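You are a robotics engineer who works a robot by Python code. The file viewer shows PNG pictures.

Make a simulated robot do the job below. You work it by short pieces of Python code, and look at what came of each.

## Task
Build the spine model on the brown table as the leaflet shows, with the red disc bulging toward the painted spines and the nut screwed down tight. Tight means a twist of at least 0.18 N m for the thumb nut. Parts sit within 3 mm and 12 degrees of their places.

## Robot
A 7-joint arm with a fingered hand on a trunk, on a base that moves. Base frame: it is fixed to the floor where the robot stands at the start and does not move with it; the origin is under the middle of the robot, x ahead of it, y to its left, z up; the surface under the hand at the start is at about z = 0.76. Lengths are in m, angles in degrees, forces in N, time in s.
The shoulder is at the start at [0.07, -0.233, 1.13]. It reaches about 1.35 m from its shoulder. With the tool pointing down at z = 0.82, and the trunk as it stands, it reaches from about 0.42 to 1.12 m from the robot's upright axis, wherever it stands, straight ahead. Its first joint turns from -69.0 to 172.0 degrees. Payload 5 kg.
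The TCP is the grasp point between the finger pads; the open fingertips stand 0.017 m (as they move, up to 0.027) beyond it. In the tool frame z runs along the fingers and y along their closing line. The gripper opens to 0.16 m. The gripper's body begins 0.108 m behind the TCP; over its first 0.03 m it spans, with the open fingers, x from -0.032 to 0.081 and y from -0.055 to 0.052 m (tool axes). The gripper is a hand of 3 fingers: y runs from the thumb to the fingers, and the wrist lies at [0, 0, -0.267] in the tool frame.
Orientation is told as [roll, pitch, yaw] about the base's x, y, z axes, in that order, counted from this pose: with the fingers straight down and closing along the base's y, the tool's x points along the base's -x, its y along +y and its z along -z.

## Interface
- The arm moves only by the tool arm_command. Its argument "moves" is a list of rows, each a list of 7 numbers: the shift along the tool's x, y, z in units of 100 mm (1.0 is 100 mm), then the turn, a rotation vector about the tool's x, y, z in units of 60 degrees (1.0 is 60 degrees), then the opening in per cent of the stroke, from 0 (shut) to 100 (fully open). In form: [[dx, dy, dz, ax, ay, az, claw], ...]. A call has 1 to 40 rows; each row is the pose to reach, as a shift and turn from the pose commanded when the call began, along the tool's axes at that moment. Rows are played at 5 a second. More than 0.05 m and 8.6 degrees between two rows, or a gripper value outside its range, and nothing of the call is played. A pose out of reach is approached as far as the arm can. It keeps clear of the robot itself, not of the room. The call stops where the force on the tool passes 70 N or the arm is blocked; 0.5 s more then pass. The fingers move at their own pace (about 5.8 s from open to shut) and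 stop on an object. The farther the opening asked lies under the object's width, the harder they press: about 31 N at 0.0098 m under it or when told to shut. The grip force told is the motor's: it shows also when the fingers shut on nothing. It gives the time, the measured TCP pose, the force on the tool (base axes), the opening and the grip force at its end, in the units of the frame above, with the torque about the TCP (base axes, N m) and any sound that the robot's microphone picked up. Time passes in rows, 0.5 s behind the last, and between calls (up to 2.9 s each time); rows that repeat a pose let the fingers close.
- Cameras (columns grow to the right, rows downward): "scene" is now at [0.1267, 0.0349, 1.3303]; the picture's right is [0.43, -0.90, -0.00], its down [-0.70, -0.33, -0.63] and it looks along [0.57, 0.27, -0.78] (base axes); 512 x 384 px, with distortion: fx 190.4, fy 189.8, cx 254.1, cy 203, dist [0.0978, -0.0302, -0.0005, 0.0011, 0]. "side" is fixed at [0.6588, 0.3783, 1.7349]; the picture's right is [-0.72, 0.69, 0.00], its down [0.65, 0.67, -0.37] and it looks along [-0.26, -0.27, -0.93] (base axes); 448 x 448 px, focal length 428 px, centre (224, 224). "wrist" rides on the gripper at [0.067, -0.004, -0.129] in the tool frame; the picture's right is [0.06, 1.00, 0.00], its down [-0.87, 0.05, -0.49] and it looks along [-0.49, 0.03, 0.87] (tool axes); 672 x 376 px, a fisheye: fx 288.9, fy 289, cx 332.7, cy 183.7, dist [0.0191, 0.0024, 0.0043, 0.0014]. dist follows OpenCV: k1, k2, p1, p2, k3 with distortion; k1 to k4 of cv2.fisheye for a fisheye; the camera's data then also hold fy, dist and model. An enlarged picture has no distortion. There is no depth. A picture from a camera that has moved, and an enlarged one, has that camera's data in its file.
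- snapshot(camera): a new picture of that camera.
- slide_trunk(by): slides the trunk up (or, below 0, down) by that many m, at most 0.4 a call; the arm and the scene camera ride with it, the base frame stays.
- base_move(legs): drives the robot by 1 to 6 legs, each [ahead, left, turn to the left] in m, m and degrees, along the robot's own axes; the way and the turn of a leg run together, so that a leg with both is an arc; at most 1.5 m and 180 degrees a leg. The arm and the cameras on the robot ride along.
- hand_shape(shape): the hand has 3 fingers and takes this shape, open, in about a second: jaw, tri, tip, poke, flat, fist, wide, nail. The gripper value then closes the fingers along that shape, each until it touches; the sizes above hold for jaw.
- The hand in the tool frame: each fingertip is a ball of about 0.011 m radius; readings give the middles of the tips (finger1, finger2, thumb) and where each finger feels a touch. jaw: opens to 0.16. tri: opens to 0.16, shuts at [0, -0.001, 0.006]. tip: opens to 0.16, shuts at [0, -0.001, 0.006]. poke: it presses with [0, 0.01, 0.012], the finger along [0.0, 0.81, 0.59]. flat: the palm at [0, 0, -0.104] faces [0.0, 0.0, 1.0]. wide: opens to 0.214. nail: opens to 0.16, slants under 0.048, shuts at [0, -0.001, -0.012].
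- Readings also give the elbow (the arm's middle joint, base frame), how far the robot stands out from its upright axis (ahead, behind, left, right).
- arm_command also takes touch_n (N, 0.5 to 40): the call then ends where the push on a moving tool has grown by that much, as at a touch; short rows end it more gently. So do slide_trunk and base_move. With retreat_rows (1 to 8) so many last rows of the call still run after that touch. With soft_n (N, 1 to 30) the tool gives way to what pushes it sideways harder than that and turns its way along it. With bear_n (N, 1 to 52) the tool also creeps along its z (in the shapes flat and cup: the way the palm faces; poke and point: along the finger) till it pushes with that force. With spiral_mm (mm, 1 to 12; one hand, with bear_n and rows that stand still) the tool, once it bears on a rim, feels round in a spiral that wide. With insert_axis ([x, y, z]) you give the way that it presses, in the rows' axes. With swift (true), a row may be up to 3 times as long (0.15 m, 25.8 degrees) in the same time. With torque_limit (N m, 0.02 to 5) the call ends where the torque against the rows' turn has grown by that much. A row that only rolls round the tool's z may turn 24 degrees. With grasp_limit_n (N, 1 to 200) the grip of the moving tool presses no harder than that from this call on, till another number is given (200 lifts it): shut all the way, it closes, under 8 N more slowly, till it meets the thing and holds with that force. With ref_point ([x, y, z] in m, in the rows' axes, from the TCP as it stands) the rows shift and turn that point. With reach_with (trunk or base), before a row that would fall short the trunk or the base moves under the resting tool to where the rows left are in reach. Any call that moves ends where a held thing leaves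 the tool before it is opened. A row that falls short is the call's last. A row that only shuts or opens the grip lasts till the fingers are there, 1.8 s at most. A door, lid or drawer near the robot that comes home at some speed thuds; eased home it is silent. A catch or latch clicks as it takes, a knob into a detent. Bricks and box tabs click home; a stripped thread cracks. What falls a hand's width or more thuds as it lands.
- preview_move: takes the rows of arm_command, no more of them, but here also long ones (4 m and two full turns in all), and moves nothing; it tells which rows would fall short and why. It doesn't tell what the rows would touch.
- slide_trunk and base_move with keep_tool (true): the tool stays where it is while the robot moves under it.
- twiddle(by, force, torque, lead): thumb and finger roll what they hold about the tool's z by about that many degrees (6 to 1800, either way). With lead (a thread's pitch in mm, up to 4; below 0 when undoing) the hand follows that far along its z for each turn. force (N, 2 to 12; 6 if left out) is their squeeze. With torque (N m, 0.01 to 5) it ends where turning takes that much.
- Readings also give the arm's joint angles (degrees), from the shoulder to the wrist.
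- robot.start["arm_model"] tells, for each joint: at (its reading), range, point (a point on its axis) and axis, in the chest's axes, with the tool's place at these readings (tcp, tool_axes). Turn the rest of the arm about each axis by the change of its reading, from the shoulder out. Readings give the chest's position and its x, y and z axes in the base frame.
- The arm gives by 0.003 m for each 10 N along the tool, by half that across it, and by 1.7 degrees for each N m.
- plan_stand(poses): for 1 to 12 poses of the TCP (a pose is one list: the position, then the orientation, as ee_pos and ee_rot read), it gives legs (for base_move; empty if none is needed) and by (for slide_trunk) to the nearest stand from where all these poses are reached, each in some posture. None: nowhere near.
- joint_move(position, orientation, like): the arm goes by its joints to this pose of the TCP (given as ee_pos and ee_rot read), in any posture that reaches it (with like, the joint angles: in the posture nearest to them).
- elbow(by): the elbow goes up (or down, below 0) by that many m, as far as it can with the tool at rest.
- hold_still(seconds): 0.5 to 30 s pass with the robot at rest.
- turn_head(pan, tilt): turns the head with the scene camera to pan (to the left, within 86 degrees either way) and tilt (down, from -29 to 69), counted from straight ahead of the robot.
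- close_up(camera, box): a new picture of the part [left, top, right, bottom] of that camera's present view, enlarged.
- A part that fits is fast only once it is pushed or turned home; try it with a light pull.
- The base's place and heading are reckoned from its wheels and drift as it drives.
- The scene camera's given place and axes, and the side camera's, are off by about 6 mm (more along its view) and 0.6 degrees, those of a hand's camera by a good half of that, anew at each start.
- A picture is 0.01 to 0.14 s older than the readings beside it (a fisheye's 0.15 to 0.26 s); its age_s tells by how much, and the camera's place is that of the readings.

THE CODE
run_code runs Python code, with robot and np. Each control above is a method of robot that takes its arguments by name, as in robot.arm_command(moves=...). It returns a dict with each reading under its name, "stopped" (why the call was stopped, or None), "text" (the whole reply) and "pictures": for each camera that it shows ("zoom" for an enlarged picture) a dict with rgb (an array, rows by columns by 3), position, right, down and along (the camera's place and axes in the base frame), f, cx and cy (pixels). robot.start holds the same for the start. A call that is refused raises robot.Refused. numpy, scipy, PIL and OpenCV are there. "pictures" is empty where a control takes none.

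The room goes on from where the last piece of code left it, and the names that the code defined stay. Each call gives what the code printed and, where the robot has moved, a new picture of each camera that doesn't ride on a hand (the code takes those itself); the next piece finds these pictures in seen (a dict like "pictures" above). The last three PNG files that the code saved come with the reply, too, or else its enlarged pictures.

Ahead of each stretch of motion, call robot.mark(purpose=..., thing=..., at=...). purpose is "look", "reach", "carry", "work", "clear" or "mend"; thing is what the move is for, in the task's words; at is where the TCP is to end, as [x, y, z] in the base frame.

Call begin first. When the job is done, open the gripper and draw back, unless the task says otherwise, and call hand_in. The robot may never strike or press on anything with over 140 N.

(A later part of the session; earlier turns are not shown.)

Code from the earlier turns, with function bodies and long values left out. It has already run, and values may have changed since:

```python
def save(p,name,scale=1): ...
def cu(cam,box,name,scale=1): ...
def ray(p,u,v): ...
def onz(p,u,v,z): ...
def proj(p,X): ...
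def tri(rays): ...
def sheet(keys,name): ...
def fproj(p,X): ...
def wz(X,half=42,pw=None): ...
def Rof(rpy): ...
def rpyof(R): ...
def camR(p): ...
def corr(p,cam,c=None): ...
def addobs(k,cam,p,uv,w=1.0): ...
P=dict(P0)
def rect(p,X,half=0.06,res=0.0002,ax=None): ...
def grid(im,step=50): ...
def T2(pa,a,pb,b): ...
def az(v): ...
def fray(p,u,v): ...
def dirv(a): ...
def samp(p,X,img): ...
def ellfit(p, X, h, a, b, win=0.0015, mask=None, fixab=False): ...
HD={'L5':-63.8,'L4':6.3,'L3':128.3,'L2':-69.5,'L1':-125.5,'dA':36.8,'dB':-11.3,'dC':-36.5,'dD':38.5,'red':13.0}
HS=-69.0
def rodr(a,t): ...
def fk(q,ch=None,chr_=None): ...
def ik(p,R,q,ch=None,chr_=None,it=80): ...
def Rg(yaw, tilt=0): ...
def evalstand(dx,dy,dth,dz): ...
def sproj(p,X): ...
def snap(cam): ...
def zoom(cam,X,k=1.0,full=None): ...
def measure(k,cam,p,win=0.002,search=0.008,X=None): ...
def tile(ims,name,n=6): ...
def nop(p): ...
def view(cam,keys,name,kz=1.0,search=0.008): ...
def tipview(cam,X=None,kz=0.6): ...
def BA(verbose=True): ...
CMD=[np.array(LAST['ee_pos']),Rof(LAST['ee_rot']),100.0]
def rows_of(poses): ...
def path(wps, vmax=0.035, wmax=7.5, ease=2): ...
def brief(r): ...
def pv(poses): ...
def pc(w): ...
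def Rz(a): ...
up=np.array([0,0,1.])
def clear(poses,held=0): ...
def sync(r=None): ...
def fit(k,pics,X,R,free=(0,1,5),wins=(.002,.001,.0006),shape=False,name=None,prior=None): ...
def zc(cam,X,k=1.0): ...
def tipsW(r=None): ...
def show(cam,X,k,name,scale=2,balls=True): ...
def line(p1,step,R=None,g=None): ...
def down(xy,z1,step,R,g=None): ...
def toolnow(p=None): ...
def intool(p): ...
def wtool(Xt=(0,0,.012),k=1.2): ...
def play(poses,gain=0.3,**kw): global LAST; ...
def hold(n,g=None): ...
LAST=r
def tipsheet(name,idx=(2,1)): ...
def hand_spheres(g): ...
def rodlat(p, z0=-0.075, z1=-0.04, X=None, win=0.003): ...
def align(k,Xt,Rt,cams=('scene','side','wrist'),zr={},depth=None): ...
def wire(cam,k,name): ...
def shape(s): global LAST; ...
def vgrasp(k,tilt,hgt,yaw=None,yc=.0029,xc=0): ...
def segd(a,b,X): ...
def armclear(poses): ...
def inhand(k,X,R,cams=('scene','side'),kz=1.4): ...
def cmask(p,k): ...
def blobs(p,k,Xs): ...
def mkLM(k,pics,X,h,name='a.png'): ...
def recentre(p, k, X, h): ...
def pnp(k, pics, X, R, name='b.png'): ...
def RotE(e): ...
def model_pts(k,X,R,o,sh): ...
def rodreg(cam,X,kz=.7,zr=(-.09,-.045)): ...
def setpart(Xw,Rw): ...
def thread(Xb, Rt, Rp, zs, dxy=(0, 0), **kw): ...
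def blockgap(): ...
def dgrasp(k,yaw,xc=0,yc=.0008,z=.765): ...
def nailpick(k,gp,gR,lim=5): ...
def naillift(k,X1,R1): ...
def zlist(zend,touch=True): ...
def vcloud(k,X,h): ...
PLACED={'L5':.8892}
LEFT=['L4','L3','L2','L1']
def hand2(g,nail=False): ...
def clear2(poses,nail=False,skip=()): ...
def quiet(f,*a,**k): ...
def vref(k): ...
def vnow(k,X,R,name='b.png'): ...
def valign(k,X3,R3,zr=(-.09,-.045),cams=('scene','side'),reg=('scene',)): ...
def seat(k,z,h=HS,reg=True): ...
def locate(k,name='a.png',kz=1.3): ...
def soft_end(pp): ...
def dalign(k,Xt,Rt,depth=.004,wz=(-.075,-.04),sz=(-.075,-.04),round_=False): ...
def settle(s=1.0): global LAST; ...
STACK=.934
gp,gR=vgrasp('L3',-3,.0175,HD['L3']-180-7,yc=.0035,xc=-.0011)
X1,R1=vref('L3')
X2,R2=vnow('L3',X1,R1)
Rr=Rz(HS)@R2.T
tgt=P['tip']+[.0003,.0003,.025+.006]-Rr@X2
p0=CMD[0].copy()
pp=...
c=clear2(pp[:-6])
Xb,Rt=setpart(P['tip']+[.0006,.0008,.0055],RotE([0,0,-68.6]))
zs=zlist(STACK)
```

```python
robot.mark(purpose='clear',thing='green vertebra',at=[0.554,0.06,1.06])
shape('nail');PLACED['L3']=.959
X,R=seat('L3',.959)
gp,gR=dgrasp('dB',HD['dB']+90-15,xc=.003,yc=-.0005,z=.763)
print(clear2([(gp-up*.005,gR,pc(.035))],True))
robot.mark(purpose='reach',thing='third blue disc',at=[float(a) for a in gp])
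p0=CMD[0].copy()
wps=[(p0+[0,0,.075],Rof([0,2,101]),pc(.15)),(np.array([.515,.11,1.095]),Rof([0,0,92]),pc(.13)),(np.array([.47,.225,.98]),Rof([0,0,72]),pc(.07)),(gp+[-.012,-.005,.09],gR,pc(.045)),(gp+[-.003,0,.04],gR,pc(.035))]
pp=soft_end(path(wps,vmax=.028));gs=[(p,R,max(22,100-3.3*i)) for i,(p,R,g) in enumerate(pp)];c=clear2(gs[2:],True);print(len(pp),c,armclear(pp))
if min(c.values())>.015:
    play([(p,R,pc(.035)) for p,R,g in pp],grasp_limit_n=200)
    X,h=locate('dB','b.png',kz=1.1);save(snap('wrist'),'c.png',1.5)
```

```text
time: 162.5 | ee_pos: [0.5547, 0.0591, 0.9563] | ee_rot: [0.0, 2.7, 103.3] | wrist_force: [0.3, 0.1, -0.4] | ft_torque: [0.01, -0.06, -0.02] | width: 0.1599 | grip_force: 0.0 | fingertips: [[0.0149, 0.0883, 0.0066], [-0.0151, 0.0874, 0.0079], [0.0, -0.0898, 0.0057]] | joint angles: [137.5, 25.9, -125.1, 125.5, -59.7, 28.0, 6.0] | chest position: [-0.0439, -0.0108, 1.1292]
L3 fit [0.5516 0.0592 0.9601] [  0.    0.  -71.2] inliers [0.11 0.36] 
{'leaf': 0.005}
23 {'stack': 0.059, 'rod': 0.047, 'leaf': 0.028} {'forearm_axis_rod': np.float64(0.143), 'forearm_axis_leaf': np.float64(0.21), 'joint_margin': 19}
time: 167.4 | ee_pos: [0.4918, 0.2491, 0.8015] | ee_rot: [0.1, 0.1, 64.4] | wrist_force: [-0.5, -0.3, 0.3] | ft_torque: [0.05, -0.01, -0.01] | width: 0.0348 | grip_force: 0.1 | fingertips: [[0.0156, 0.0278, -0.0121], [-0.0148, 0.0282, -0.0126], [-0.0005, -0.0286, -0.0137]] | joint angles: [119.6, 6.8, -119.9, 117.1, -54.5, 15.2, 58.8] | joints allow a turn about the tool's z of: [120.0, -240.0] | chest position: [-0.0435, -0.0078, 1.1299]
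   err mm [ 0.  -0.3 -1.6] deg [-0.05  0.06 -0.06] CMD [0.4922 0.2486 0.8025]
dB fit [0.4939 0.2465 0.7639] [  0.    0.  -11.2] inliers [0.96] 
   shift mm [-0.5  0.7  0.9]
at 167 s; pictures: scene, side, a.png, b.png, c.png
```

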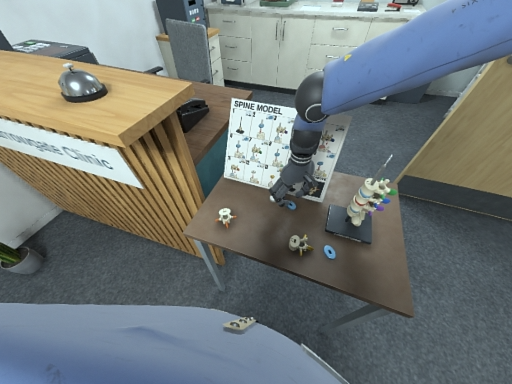

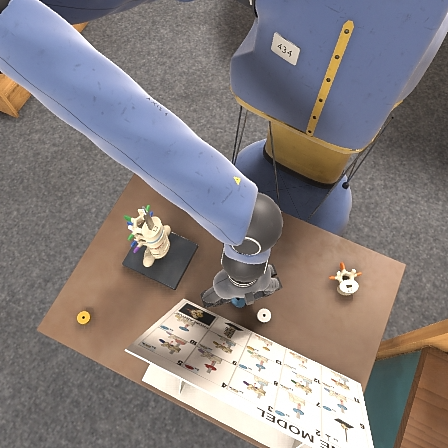

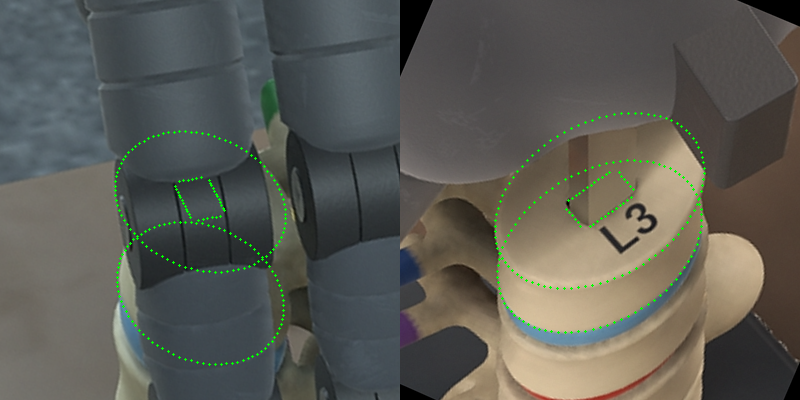

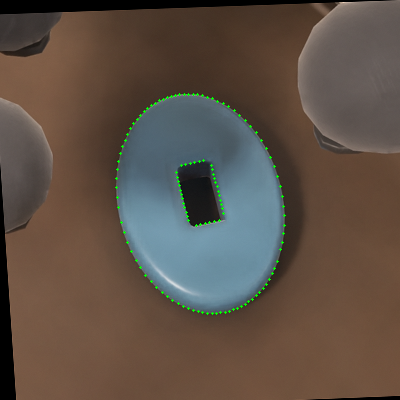

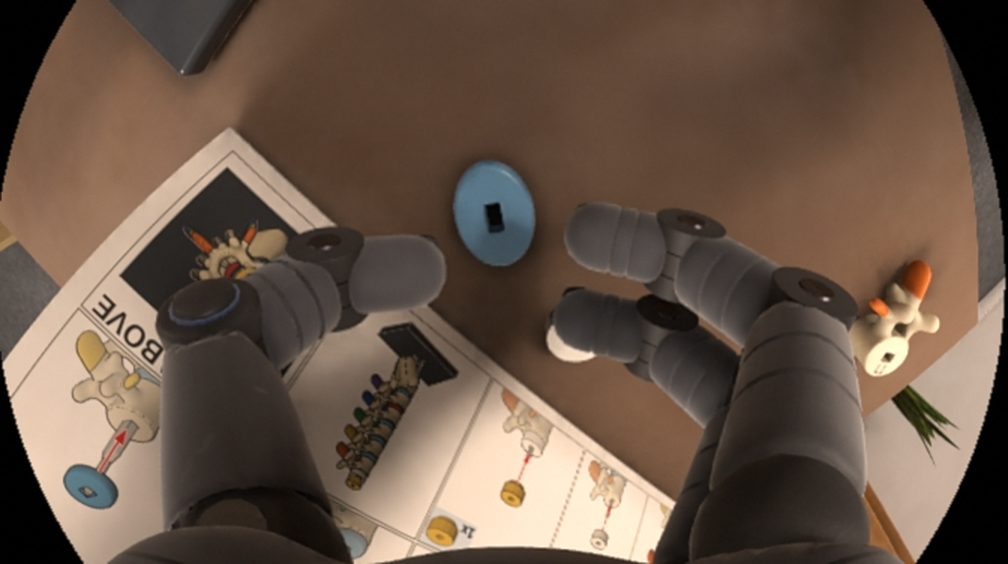

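```python
P['dB']=X;HD['dB']=h
gp,gR=dgrasp('dB',h+90-16,xc=.003,yc=-.0003,z=.7635)
X1,R1=nailpick('dB',gp,gR)
show('side',CMD[0]+dirv(-25)*.04,1.3,'c.png',balls=False)
robot.mark(purpose='carry',thing='third blue disc',at=[0.552,0.058,0.962])
if LAST['width']>.018 and LAST['grip_force']>3: X2,R2=naillift('dB',X1,R1)
```

```text
time: 168.4 | ee_pos: [0.4939, 0.25, 0.7617] | ee_rot: [0.2, -0.1, 63.1] | wrist_force: [-0.4, 0.3, 0.1] | ft_torque: [-0.04, 0.01, 0.01] | width: 0.0348 | grip_force: 0.1 | fingertips: [[0.0156, 0.0278, -0.0121], [-0.0148, 0.0282, -0.0126], [-0.0005, -0.0286, -0.0137]] | joint angles: [116.2, 6.2, -121.2, 116.2, -54.0, 11.6, 59.5] | joints allow a turn about the tool's z of: [120.0, -240.0] | chest position: [-0.0432, -0.0077, 1.1299]
   err mm [-0.6  0.4 -0.8] deg [0.11 0.1  0.29] CMD [0.4948 0.2494 0.7632]
time: 169.4 | ee_pos: [0.4947, 0.2496, 0.7601] | ee_rot: [0.2, -0.2, 63.1] | wrist_force: [0.6, -0.2, -0.1] | mean force: [0.01, 0.18, 0.03] | ft_torque: [0.01, 0.03, 0.0] | width: 0.0348 | grip_force: 0.0 | fingertips: [[0.0156, 0.0278, -0.0121], [-0.0148, 0.0282, -0.0126], [-0.0005, -0.0286, -0.0137]] | joint angles: [116.0, 6.2, -121.4, 116.2, -54.0, 11.3, 59.4] | joints allow a turn about the tool's z of: [120.0, -240.0] | chest position: [-0.0433, -0.0077, 1.1299]
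   err mm [ 0.4 -0.1 -3.3] deg [ 0.21 -0.03  0.24] CMD [0.4949 0.2494 0.7599]
time: 171.6 | ee_pos: [0.4945, 0.2502, 0.7585] | ee_rot: [0.2, -0.2, 63.1] | wrist_force: [-0.1, 1.6, 2.6] | mean force: [0.49, 0.44, 3.22] | ft_torque: [-0.03, 0.0, -0.02] | width: 0.0255 | grip_force: 4.6 | fingertips: [[0.0146, 0.0223, -0.0115], [-0.0153, 0.0215, -0.0121], [-0.0004, -0.0253, -0.0148]] | touch: [[0.0132, 0.0149, -0.0072], [-0.012, 0.0144, -0.0108], [0.0011, -0.0155, -0.0104]] | joint angles: [115.8, 6.2, -121.4, 116.2, -54.0, 11.2, 59.4] | joints allow a turn about the tool's z of: [120.0, -240.0] | chest position: [-0.0435, -0.0078, 1.1299]
   err mm [ 0.1 -0.4 -1.3] deg [ 0.19 -0.01  0.27] CMD [0.4949 0.2492 0.7587]
dB fit [ 0.004   0.0007 -0.0053] [ 179.9   -0.6 -104.9] inliers [0.87] 
time: 173.2 | ee_pos: [0.4939, 0.2488, 0.7848] | ee_rot: [0.2, -0.2, 63.1] | wrist_force: [0.2, 0.0, 0.6] | ft_torque: [-0.03, -0.03, 0.0] | width: 0.0241 | grip_force: 4.8 | fingertips: [[0.0146, 0.0223, -0.0115], [-0.0153, 0.0215, -0.0121], [0.0001, -0.0254, -0.0132]] | touch: [[0.012, 0.0132, -0.0082], [-0.0119, 0.0142, -0.0092], [0.0009, -0.0161, -0.0092]] | joint angles: [117.6, 7.0, -119.8, 116.6, -55.1, 13.2, 59.5] | joints allow a turn about the tool's z of: [110.0, -240.0] | chest position: [-0.0433, -0.0078, 1.1299]
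   err mm [-0.4 -0.2 -1.5] deg [ 0.19 -0.03  0.26] CMD [0.4948 0.2492 0.7862]
dB fit [ 0.0039  0.0008 -0.0037] [-178.1   -2.4 -105.2] inliers [0.86]
at 173 s; pictures: scene, side, a.png, c.png, b.png
```

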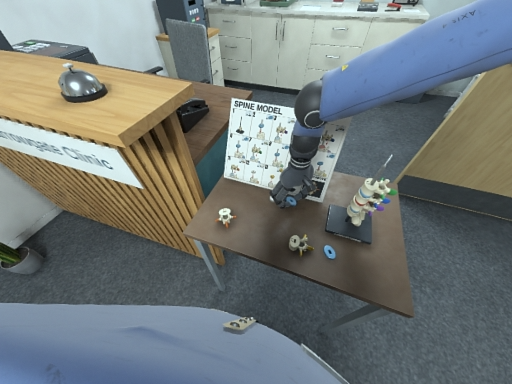

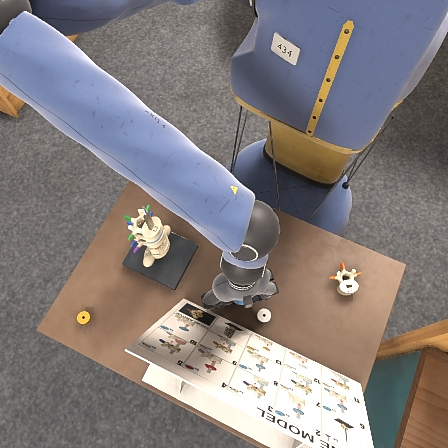

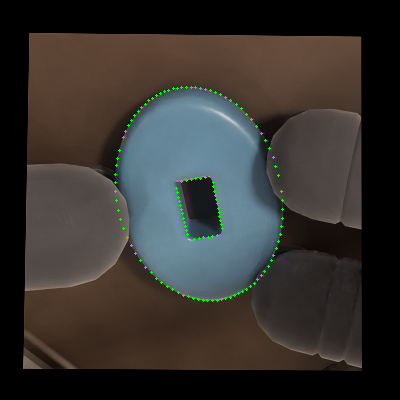

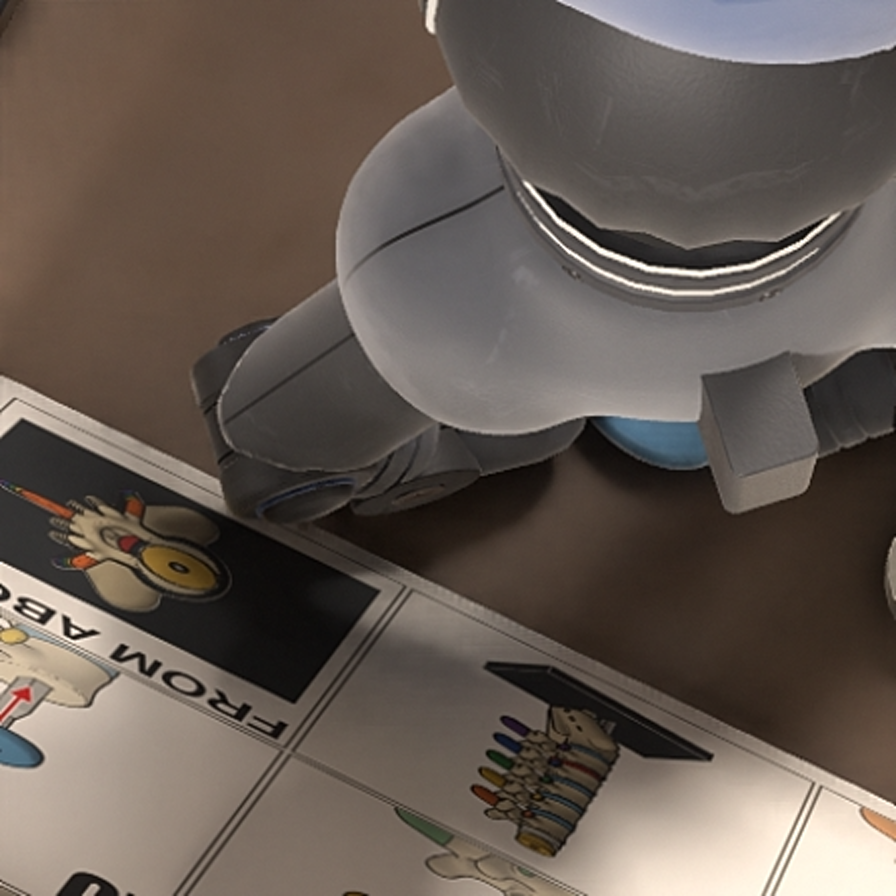

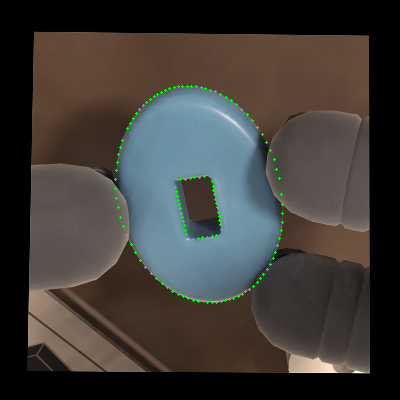

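```python
STACK=.9597
Rp=Rz(HS);Rr=Rp@R2.T;tgt=P['tip']+[.0003,.0003,.010]-Rr@X2;print(rpyof(Rr),tgt)
pp=soft_end(path([(np.array([.495,.235,.97]),Rof([0,0,42]),0),(np.array([.522,.15,1.085]),Rof([0,0,20]),0),(tgt,Rr,0)],vmax=.03));print(clear2(pp[:-5],True),armclear(pp),len(pp))
play(pp)
X3,R3,_=fit('dB',[wtool(X2)],X2,R2,free=range(6),wins=(.002,.001,.0005),name='b.png')
o,Rw=dalign('dB',X3,R3,wz=(-.075,-.05),sz=(-.07,-.04))
```

```text
[-2.8118  1.2133  5.8418] [0.5551 0.0583 1.0601]
{'rod': 0.034, 'leaf': 0.035} {'forearm_axis_rod': np.float64(0.135), 'forearm_axis_leaf': np.float64(0.206), 'joint_margin': 10} 19
time: 177.2 | ee_pos: [0.554, 0.0595, 1.0601] | ee_rot: [-3.0, 1.4, 5.8] | wrist_force: [-0.3, -0.7, -0.5] | ft_torque: [-0.02, -0.01, -0.03] | width: 0.0237 | grip_force: 4.7 | fingertips: [[0.0146, 0.0223, -0.0115], [-0.0153, 0.022, -0.0113], [0.0001, -0.0254, -0.0132]] | touch: [[0.0109, 0.014, -0.0081], [-0.0118, 0.0137, -0.0093], [0.0017, -0.0165, -0.0086]] | joint angles: [140.7, 28.0, -117.3, 120.3, -70.3, 38.9, 97.2] | joints allow a turn about the tool's z of: [70.0, -270.0] | chest position: [-0.0441, -0.0095, 1.1304]
   err mm [-0.7  0.4  0.6] deg [-0.22  0.19 -0.02] CMD [0.5549 0.0584 1.0603]
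dB fit [ 0.0039  0.001  -0.0035] [-179.6   -1.8 -104.7] inliers [0.87] 
dB fit [0.5512 0.0577 1.0639] [ -1.5  -0.6 -69.4] inliers [0.56] 
    scene e -89 rod -0.0 hole-rod 0.92
dB fit [0.5504 0.0577 1.0639] [ -1.5  -0.6 -69.4] inliers [0.18] 
    side e 161 rod -0.05 hole-rod 0.26
dB fit [0.5514 0.0586 1.0639] [ -1.5  -0.6 -69.4] inliers [0.71] 
    wrist e -86 rod 0.2 hole-rod -0.08
bottom - rod mm [-0.52 -0.68  6.16] resid [-0.25  0.01  0.43]
at 177 s; pictures: scene, side, b.png, a.png
```

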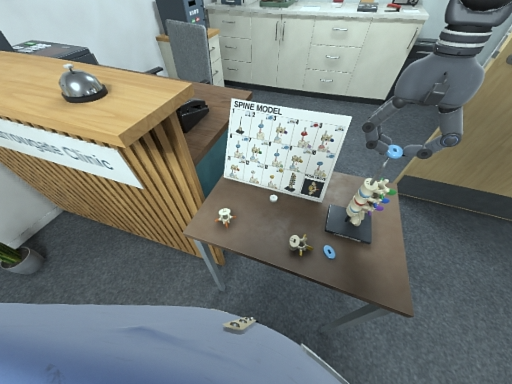

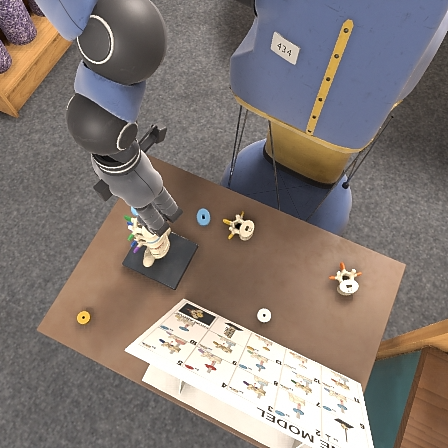

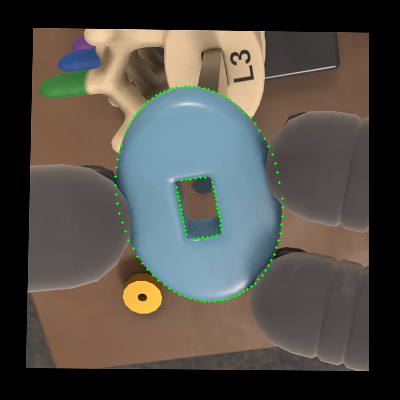

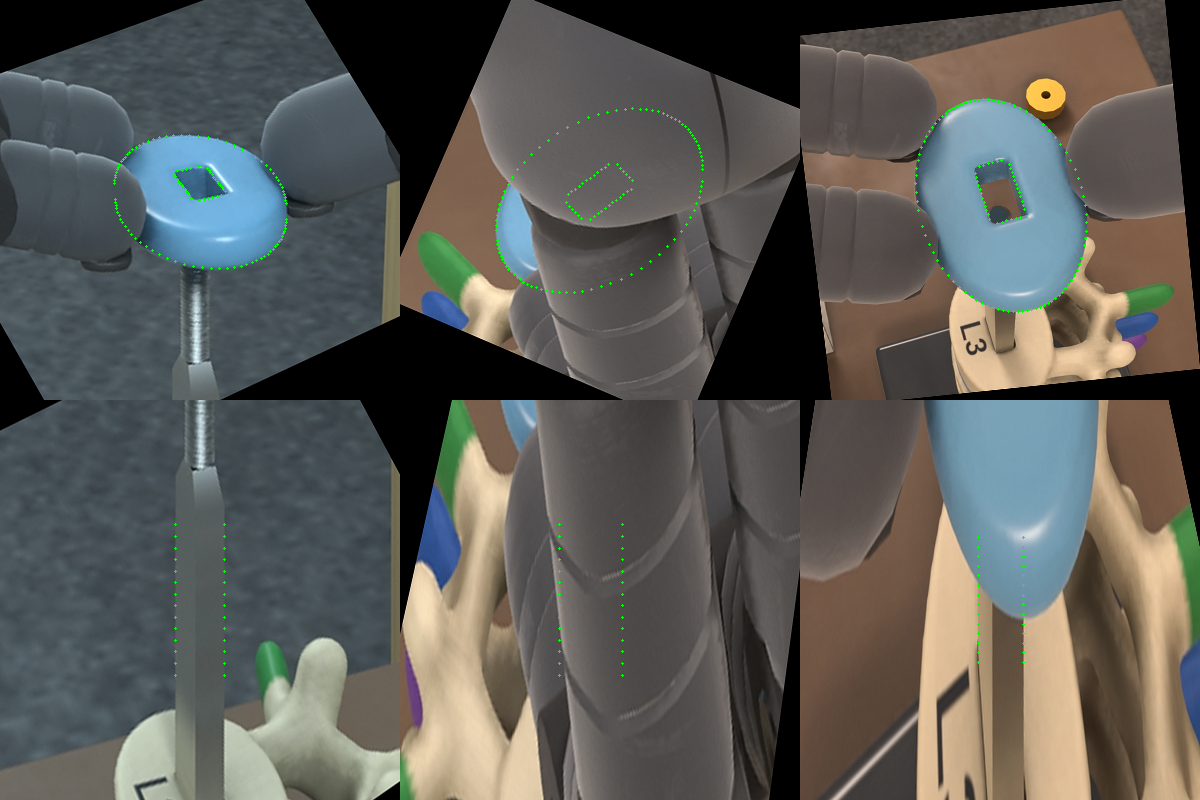

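```python
Xb,Rt=setpart(P['tip']+[-.0003,-.0005,.006],RotE([-.7,-.3,-69.2]))
r=thread(Xb,Rt,Rz(HS),zlist(STACK+.004,False),touch_n=4)
if (CMD[0]+CMD[1]@Xb)[2]<STACK+.009:
    robot.mark(purpose='clear',thing='third blue disc',at=[0.555,0.058,1.0])
    play(hold(1,pc(.034)),gain=0)
    play(path([(CMD[0]+up*.035,CMD[1],pc(.04))],vmax=.025,ease=1))
    X,R=seat('dB',STACK+.0048)
show('scene',P['tip']-up*.09,1.5,'b.png',balls=False);
```

```text
time: 182.3 | ee_pos: [0.5539, 0.0593, 0.9639] | ee_rot: [-2.2, 0.5, 6.1] | wrist_force: [-0.2, 1.1, 0.9] | ft_torque: [-0.08, -0.01, 0.0] | width: 0.0237 | grip_force: 5.2 | fingertips: [[0.0146, 0.0223, -0.0115], [-0.0153, 0.022, -0.0113], [0.0001, -0.0254, -0.0132]] | touch: [[0.0092, 0.0158, -0.0031], [-0.0104, 0.0141, -0.0041], [0.0036, -0.0159, -0.0041]] | joint angles: [133.7, 28.4, -119.2, 124.5, -65.8, 28.4, 101.8] | joints allow a turn about the tool's z of: [70.0, -280.0] | chest position: [-0.0436, -0.0094, 1.128]
   err mm [-1.   0.2  0.2] deg [ 0.2  -0.17 -0.05] CMD [0.5552 0.0589 0.9642]
time: 183.4 | ee_pos: [0.5536, 0.0614, 0.9644] | ee_rot: [-2.2, 0.6, 6.1] | wrist_force: [-0.6, 0.1, -0.6] | mean force: [0.0, 0.46, 0.67] | ft_torque: [-0.01, -0.02, 0.02] | width: 0.0322 | grip_force: 0.1 | fingertips: [[0.015, 0.0288, -0.0111], [-0.0147, 0.0277, -0.0103], [0.0, -0.0293, -0.0128]] | joint angles: [133.6, 28.3, -119.2, 124.5, -65.8, 28.4, 101.9] | joints allow a turn about the tool's z of: [70.0, -280.0] | chest position: [-0.0435, -0.0094, 1.128]
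   err mm [-1.5  1.2  0.1] deg [ 0.14 -0.06 -0.11] CMD [0.5552 0.0589 0.9642]
time: 184.5 | ee_pos: [0.5542, 0.059, 0.9972] | ee_rot: [-2.3, 0.6, 6.1] | wrist_force: [-0.8, 0.4, -0.4] | ft_torque: [0.02, 0.0, 0.0] | width: 0.038 | grip_force: 0.0 | fingertips: [[0.015, 0.0306, -0.0112], [-0.0142, 0.0298, -0.0109], [0.0, -0.0325, -0.0131]] | joint angles: [136.4, 28.5, -118.5, 123.5, -66.9, 31.9, 100.6] | joints allow a turn about the tool's z of: [70.0, -270.0] | chest position: [-0.0444, -0.0098, 1.1304]
   err mm [-0.6 -0.5 -1.4] deg [ 0.12 -0.07 -0.07] CMD [0.555  0.0587 0.9988]
dB fit [0.5509 0.0582 0.9649] [  0.    0.  -70.5] inliers [0.37 0.25]
at 184 s; pictures: scene, side, a.png, b.png
```

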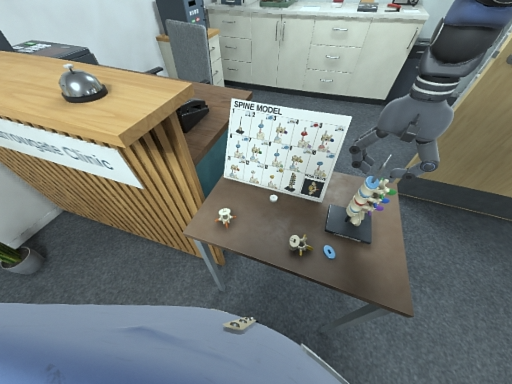

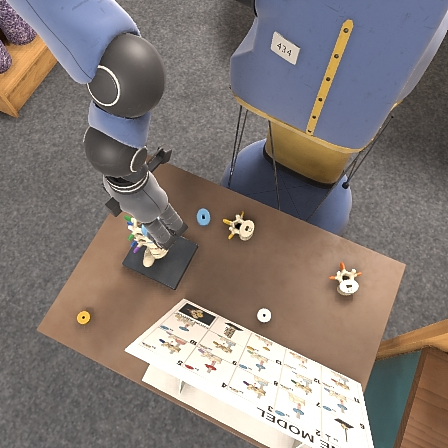

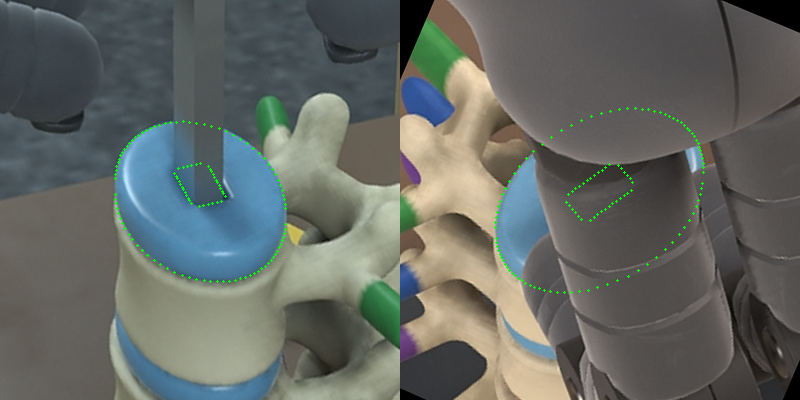

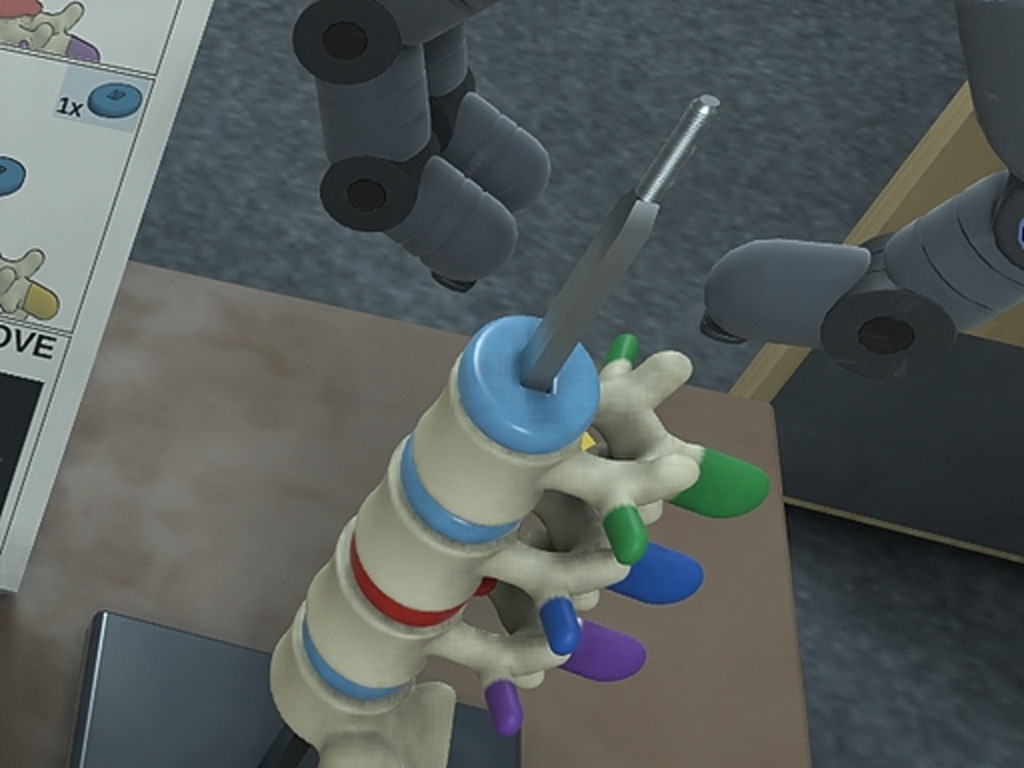

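```python
STACK=.9692
gp,gR=vgrasp('L2',12,.0195,HD['L2']+180-8,yc=.0038,xc=-.0012)
robot.mark(purpose='reach',thing='yellow vertebra',at=[float(a) for a in gp])
p0=CMD[0].copy();CMD[2]=100
wps=[(p0+[-.003,0,.05],Rof([-1,0,12]),pc(.15)),(np.array([.50,.075,1.09]),Rof([0,-2,35]),pc(.12)),(np.array([.385,.14,.97]),Rof([0,-10,85]),pc(.06)),(gp+up*.04,gR,pc(.054))]
pp=soft_end(path(wps,vmax=.032));c=clear2(pp);print(len(pp),c,armclear(pp+[(gp,gR,0)]));pv(pp+[(gp,gR,30)])
```

```text
21 {'stack': 0.047, 'rod': 0.025, 'L2': 0.023} {'forearm_axis_rod': np.float64(0.14), 'forearm_axis_leaf': np.float64(0.336), 'joint_margin': 2}
22 rows; every row is in reach
fingertips at the last pose, as now bent (base frame): [[0.345, 0.121, 0.79], [0.339, 0.15, 0.796], [0.403, 0.148, 0.795]]
at 184 s; pictures: scene, side
```

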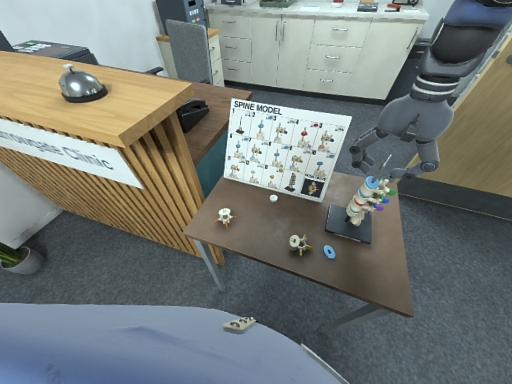

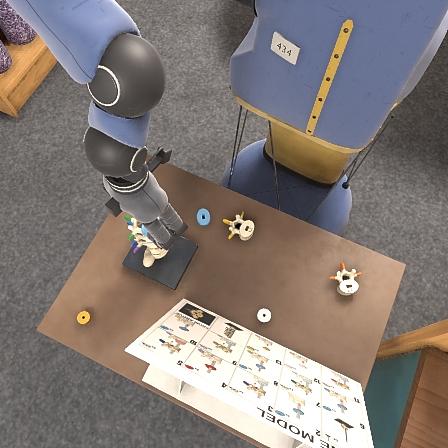

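```python
shape('jaw');play(pp)
X,h=locate('L2','c.png')
def locz(k,dz=.001):
    Xt=CMD[1].T@(P[k]-CMD[0]);p=wtool(Xt,1.3);q=dict(p);q['position']=CMD[0]+CMD[1]@p['position']
    for a in('right','down','along'): q[a]=CMD[1]@p[a]
    X,R,_=quiet(fit,k,[q],P[k]+up*dz,Rz(HD[k]),free=(0,1),wins=(.004,.003,.002,.001));d=X-P[k];d[2]=0;print('shift at known height',d*1000);return d
d=locz('L2')
if np.linalg.norm(d)<.004:
    P['L2']=P['L2']+.8*d
    gp,gR=vgrasp('L2',12,.0195,HD['L2']+180-8,yc=.0038,xc=-.0012)
    pp=soft_end(path([(gp,gR,pc(.052))],vmax=.018,ease=1));pp.pop(-2);play(pp)
    X1,R1=vref('L2')
```

```text
time: 185.4 | ee_pos: [0.5541, 0.0591, 0.9973] | ee_rot: [-2.3, 0.6, 5.7] | wrist_force: [-0.1, -0.1, 0.8] | ft_torque: [0.0, 0.0, -0.01] | width: 0.1589 | grip_force: 0.1 | fingertips: [[0.0147, 0.0891, 0.007], [-0.0152, 0.0899, 0.0065], [0.0002, -0.089, 0.006]] | joint angles: [136.4, 28.5, -118.5, 123.5, -66.9, 31.9, 100.7] | chest position: [-0.0444, -0.0098, 1.1305]
time: 189.7 | ee_pos: [0.3696, 0.1437, 0.8231] | ee_rot: [-0.1, -12.0, 102.6] | wrist_force: [-0.4, 0.4, 0.0] | ft_torque: [-0.01, 0.0, 0.0] | width: 0.0543 | grip_force: 0.0 | fingertips: [[0.0151, 0.0381, 0.0058], [-0.0152, 0.038, 0.0058], [0.0004, -0.0396, 0.0049]] | joint angles: [121.0, 20.2, -116.3, 142.0, -48.5, 0.9, 31.2] | joints allow a turn about the tool's z of: [140.0, -200.0] | chest position: [-0.0447, -0.0087, 1.1293]
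   err mm [ 0.4 -0.6 -0.2] deg [-0.02 -0.06 -0.11] CMD [0.3703 0.1436 0.8237]
L2 fit [0.3667 0.1432 0.7857] [  0.    0.  -69.3] inliers [0.42] 
   shift mm [ 0.8 -2.1  2. ]
shift at known height [ 0.6252 -1.4926  0.    ]
time: 191.1 | ee_pos: [0.3702, 0.1442, 0.783] | ee_rot: [-0.1, -12.0, 102.6] | wrist_force: [0.6, -0.3, -0.2] | ft_torque: [0.01, 0.01, -0.01] | width: 0.0528 | grip_force: 0.0 | fingertips: [[0.0149, 0.0374, 0.0061], [-0.0146, 0.0367, 0.0058], [0.0003, -0.0387, 0.0044]] | joint angles: [117.1, 18.8, -119.0, 141.2, -48.0, -4.1, 29.7] | joints allow a turn about the tool's z of: [140.0, -200.0] | chest position: [-0.0446, -0.0086, 1.1296]
   err mm [-0.4  1.6 -0.9] deg [-0.   -0.06 -0.1 ] CMD [0.3705 0.1431 0.7835]
ref: expected [-0.0019  0.0038  0.0003] pnp [-0.0014  0.0038  0.    ] [  0.4  -0.5 -69.6]
at 191 s; pictures: scene, side, c.png, a.png
```

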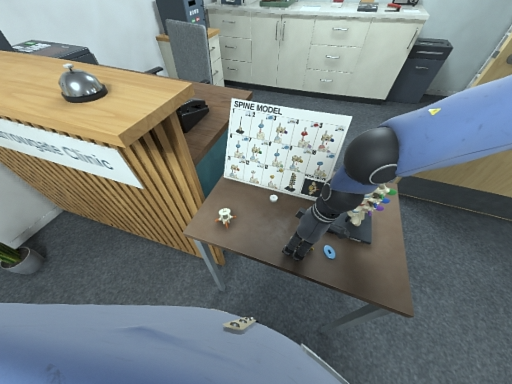

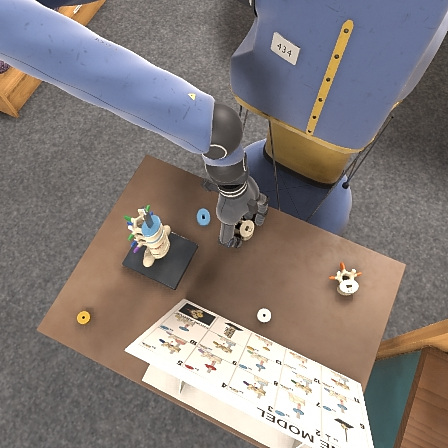

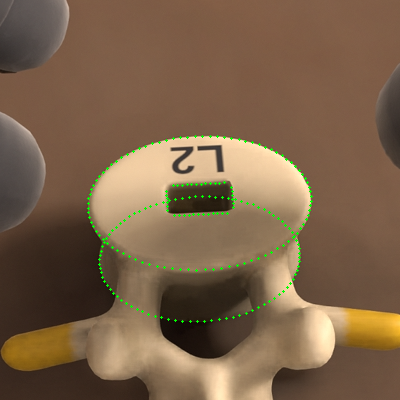

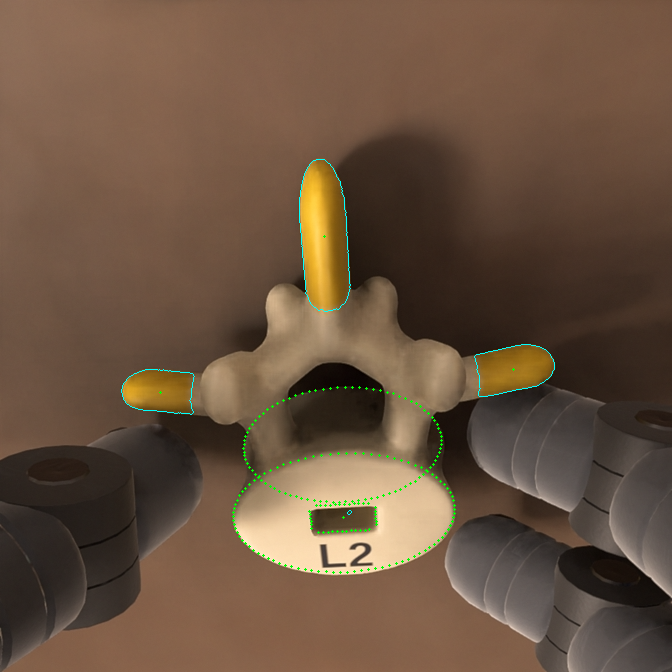

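```python
play(hold(3,0),grasp_limit_n=12)
X2,R2=vnow('L2',X1,R1)
if LAST['grip_force']>8 and LAST['width']>.028:
    LEFT.remove('L2')
    robot.mark(purpose='carry',thing='yellow vertebra',at=[0.555,0.058,0.994])
    Rr=Rz(HS)@R2.T;tgt=P['tip']+[0,0,.025+.006]-Rr@X2;print(rpyof(Rr),tgt)
    p0=CMD[0].copy()
    pp=soft_end(path([(p0+[.004,0,.06],CMD[1],0),(np.array([.42,.125,1.02]),Rr,0),(np.array([.49,.09,1.10]),Rr,0),(tgt,Rr,0)],vmax=.032));c=clear2(pp[:-5]);print(c,armclear(pp),len(pp))
    if min(c.values())>.015:
        play(pp)
        X3,R3=vnow('L2',X2,R2);o,Rw=valign('L2',X3,R3,zr=(-.065,-.038))
```

```text
time: 192.9 | ee_pos: [0.3702, 0.1442, 0.783] | ee_rot: [-0.1, -12.0, 102.6] | wrist_force: [0.1, -0.4, 0.4] | mean force: [-0.04, 0.04, 0.02] | ft_torque: [0.0, 0.01, -0.02] | width: 0.0352 | grip_force: 12.5 | fingertips: [[0.015, 0.0293, 0.0058], [-0.0151, 0.0288, 0.006], [0.0004, -0.0272, 0.0037]] | touch: [[0.0093, 0.0227, 0.0069], [-0.0087, 0.0237, 0.0048], [-0.0009, -0.0177, 0.0044]] | joint angles: [117.1, 18.8, -119.0, 141.2, -48.0, -4.1, 29.7] | joints allow a turn about the tool's z of: [140.0, -200.0] | chest position: [-0.0445, -0.0086, 1.1296]
   err mm [-0.3  1.1 -0.6] deg [-0.01 -0.04 -0.07] CMD [0.3704 0.1434 0.7834]
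in hand [-0.0018  0.0051 -0.0009] world [0.3652 0.1438 0.7846] [  0.9   0.8 -68.5]
[  0.8033 -11.0825 101.8725] [0.5562 0.0581 1.0836]
{'rod': 0.045} {'forearm_axis_rod': np.float64(0.144), 'forearm_axis_leaf': np.float64(0.363), 'joint_margin': 3} 18
time: 196.6 | ee_pos: [0.5564, 0.0578, 1.0834] | ee_rot: [1.0, -11.3, 101.9] | wrist_force: [0.5, 0.1, 0.0] | ft_torque: [-0.02, -0.02, -0.02] | width: 0.0351 | grip_force: 12.0 | fingertips: [[0.015, 0.0293, 0.0058], [-0.0155, 0.0281, 0.0061], [0.0004, -0.0272, 0.0037]] | touch: [[0.0094, 0.0227, 0.0069], [-0.0088, 0.0227, 0.0051], [-0.0012, -0.0182, 0.0058]] | joint angles: [142.2, 37.6, -117.4, 122.4, -60.6, 38.4, 2.6] | joints allow a turn about the tool's z of: [170.0, -180.0] | chest position: [-0.0448, -0.009, 1.1298]
   err mm [ 0.7 -0.3 -0.4] deg [0.1  0.18 0.08] CMD [0.5564 0.058  1.0834]
in hand [-0.0016  0.0051 -0.0014] world [0.5512 0.0582 1.0852] [  0.4   1.  -69.1]
   rod in scene -0.05
L2 fit [0.5512 0.0585 1.0849] [  0.4   1.  -69.1] inliers [0.19 0.33] 
bottom - rod [0.2975 0.3995 5.9815]
L2 fit [0.5513 0.0586 1.085 ] [  0.6  -0.2 -66.9] inliers [0.21 0.4 ] 
   free tilt: [0.6602 0.0153 6.1302]
at 197 s; pictures: scene, side, b.png, a.png
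```

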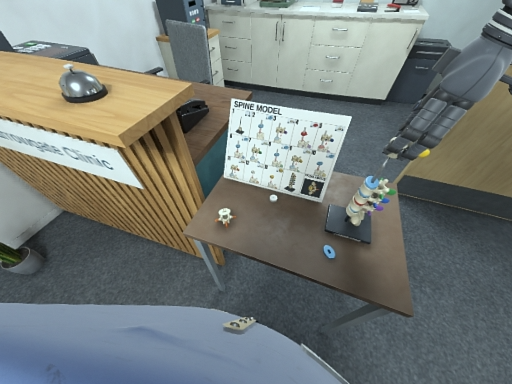

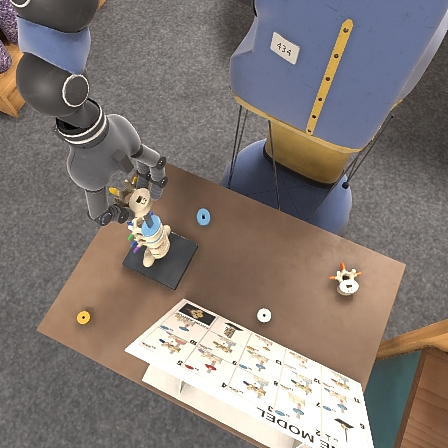

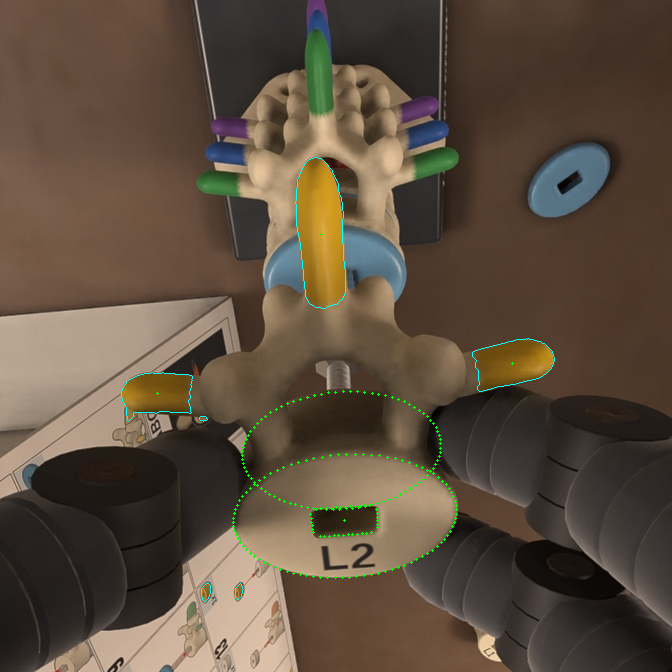

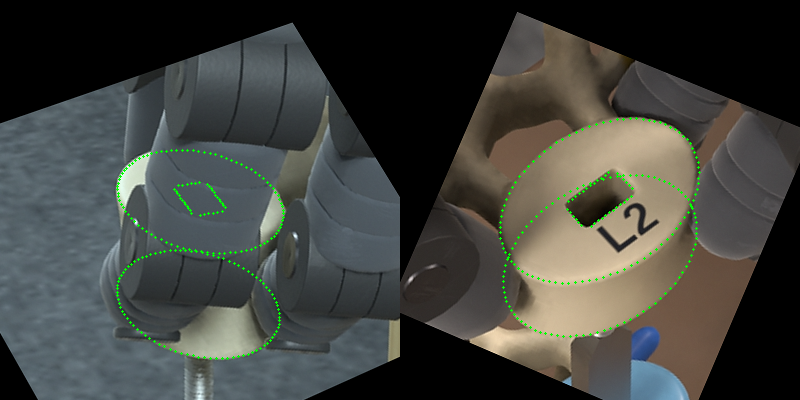

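```python
Xb,Rt=setpart(P['tip']+[.00045,.0002,.006],RotE([.3,.4,-68.7]))
r=thread(Xb,Rt,Rz(HS),zlist(STACK),touch_n=4.5);zb=(CMD[0]+CMD[1]@Xb)[2];print('bottom z',zb)
if abs(zb-STACK)<.003:
    robot.mark(purpose='clear',thing='yellow vertebra',at=[0.555,0.058,1.07])
    shape('nail');PLACED['L2']=.9945
show('scene',CMD[0]+dirv(HS)*.02,1.6,'a.png',balls=False);save(snap('wrist'),'b.png',1.5)
for yaw in(53.1,233.1):
    gp,gR=dgrasp('dC',yaw,z=.7585);print(yaw,clear2([(gp+up*z,gR,pc(.036)) for z in(0,.04,.1,.15,.2)],nail=True),armclear([(gp,gR,0)]*12))
```

```text
time: 202.4 | ee_pos: [0.556, 0.0588, 0.9932] | ee_rot: [1.0, -10.5, 101.9] | wrist_force: [0.1, 0.1, 1.3] | ft_torque: [0.0, -0.08, -0.02] | width: 0.0339 | grip_force: 11.9 | fingertips: [[0.0147, 0.028, 0.006], [-0.0155, 0.0281, 0.0061], [0.0004, -0.0277, 0.0051]] | touch: [[0.0085, 0.0221, 0.0067], [-0.0097, 0.0216, 0.0052], [-0.0019, -0.0177, 0.0052]] | joint angles: [136.0, 37.4, -119.8, 126.1, -57.5, 29.3, 4.3] | joints allow a turn about the tool's z of: [170.0, -180.0] | chest position: [-0.0447, -0.009, 1.1293] | stopped in row 26: the force on the tool changed by as much as was asked; the commanded pose now lies on the row's line, as far along as the tool got
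   err mm [0.5 0.2 4.5] deg [-0.18 -0.14  0.31] CMD [0.556  0.058  0.9933]
bottom z 0.9697412752948287
time: 203.3 | ee_pos: [0.5563, 0.0594, 0.9925] | ee_rot: [1.0, -10.6, 101.9] | wrist_force: [-0.4, -1.1, -0.5] | ft_torque: [0.0, 0.02, 0.01] | width: 0.1593 | grip_force: 0.1 | fingertips: [[0.0155, 0.0889, 0.0068], [-0.0151, 0.0883, 0.0073], [-0.0002, -0.0898, 0.0066]] | joint angles: [136.0, 37.4, -119.8, 126.1, -57.5, 29.3, 4.3] | chest position: [-0.0446, -0.009, 1.1293]
53.1 {'stack': 0.025, 'rod': 0.074} {'forearm_axis_rod': np.float64(0.124), 'forearm_axis_leaf': np.float64(0.353), 'joint_margin': 3}
233.1 {'stack': 0.015, 'rod': 0.063} {'forearm_axis_rod': np.float64(0.126), 'forearm_axis_leaf': np.float64(0.354), 'joint_margin': 3}
at 203 s; pictures: scene, side, a.png, b.png
```

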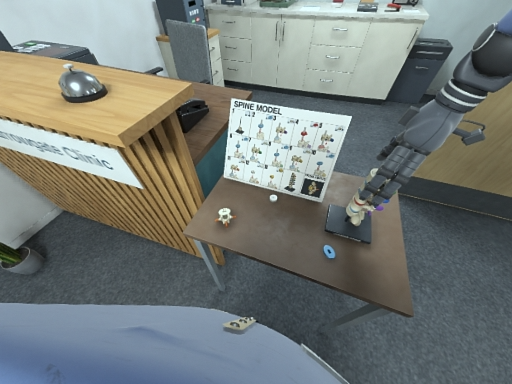

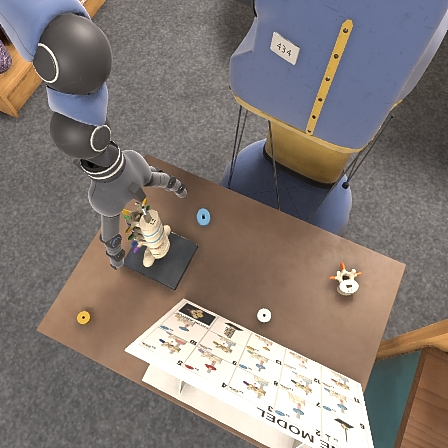

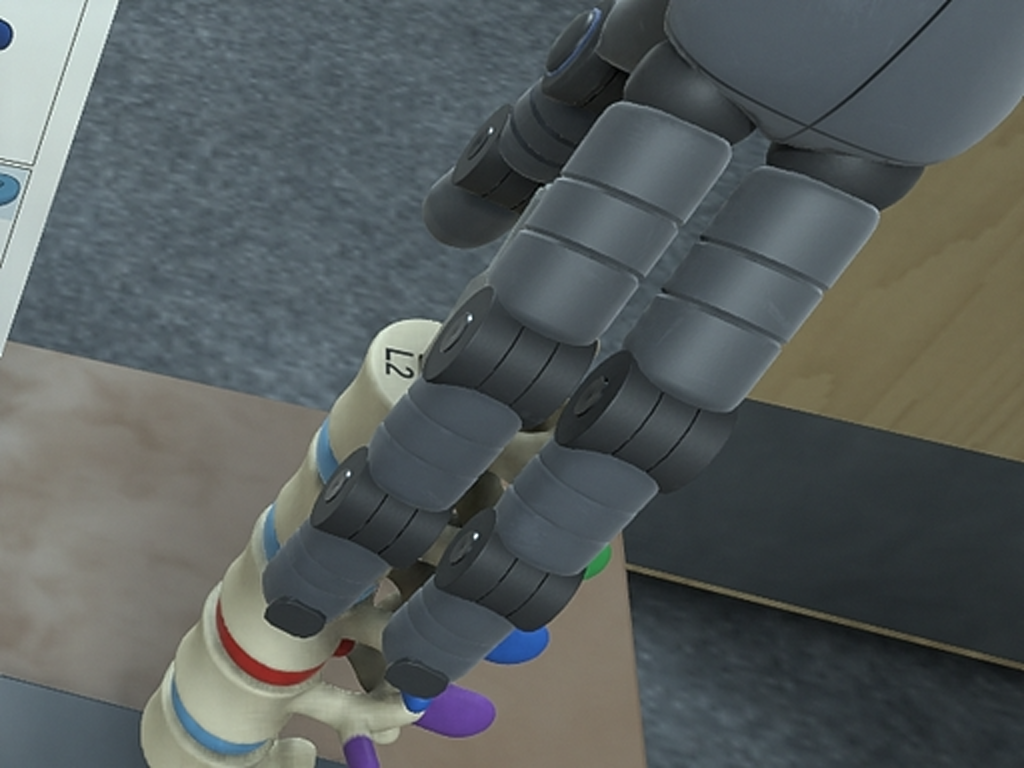

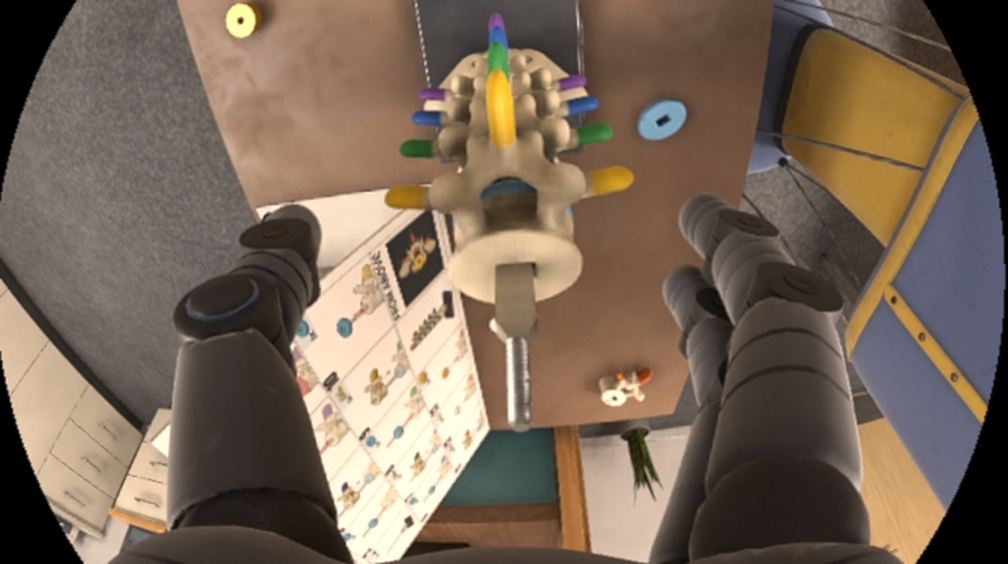

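```python
gp,gR=dgrasp('dC',53.1,z=.7635)
robot.mark(purpose='reach',thing='fourth blue disc',at=[float(a) for a in gp])
p0=CMD[0].copy()
wps=[(p0+[-.003,0,.06],Rof([0,-8,98]),pc(.15)),(np.array([.495,.057,1.10]),Rof([0,-5,80]),pc(.12)),(np.array([.415,.052,1.0]),Rof([0,-1,58]),pc(.07)),(gp+[-.003,.003,.1],gR,pc(.045)),(gp+up*.04,gR,pc(.036))]
pp=soft_end(path(wps,vmax=.026));gs=[(p,R,max(22,100-3.3*i)) for i,(p,R,g) in enumerate(pp)];c=clear2(gs[1:],True);print(len(pp),c,armclear(pp));t=robot.preview_move(moves=rows_of(pp+[(gp,gR,22)]))['text'];print(t)
if min(c.values())>.015 and t.startswith('every'):
    play([(p,R,pc(.036)) for p,R,g in pp],grasp_limit_n=200)
    X,h=locate('dC','b.png',kz=1.1);save(snap('wrist'),'c.png',1.5)
```

```text
23 {'stack': 0.025, 'rod': 0.023} {'forearm_axis_rod': np.float64(0.134), 'forearm_axis_leaf': np.float64(0.351), 'joint_margin': 2}
every row is in reach
fingertips at the last pose, as now bent (base frame): [[0.338, 0.086, 0.755], [0.356, 0.11, 0.755], [0.489, -0.009, 0.756]]
time: 208.3 | ee_pos: [0.4164, 0.0463, 0.8028] | ee_rot: [0.1, -0.3, 53.1] | wrist_force: [0.3, -0.2, 0.5] | ft_torque: [-0.03, -0.02, 0.02] | width: 0.0355 | grip_force: 0.1 | fingertips: [[0.0149, 0.0277, -0.0113], [-0.0152, 0.0278, -0.012], [0.0001, -0.0292, -0.0131]] | joint angles: [121.3, 24.3, -120.6, 142.2, -58.0, 5.0, 74.6] | joints allow a turn about the tool's z of: [90.0, -240.0] | chest position: [-0.0444, -0.0092, 1.1301]
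   err mm [ 1.2 -0.3 -0.2] deg [ 0.25 -0.06 -0.01] CMD [0.4165 0.0455 0.8034]
dC fit [0.4144 0.0461 0.7633] [  0.    0.  -36.8] inliers [1.] 
   shift mm [-1.1  0.   0.3]
at 208 s; pictures: scene, side, b.png, c.png
```

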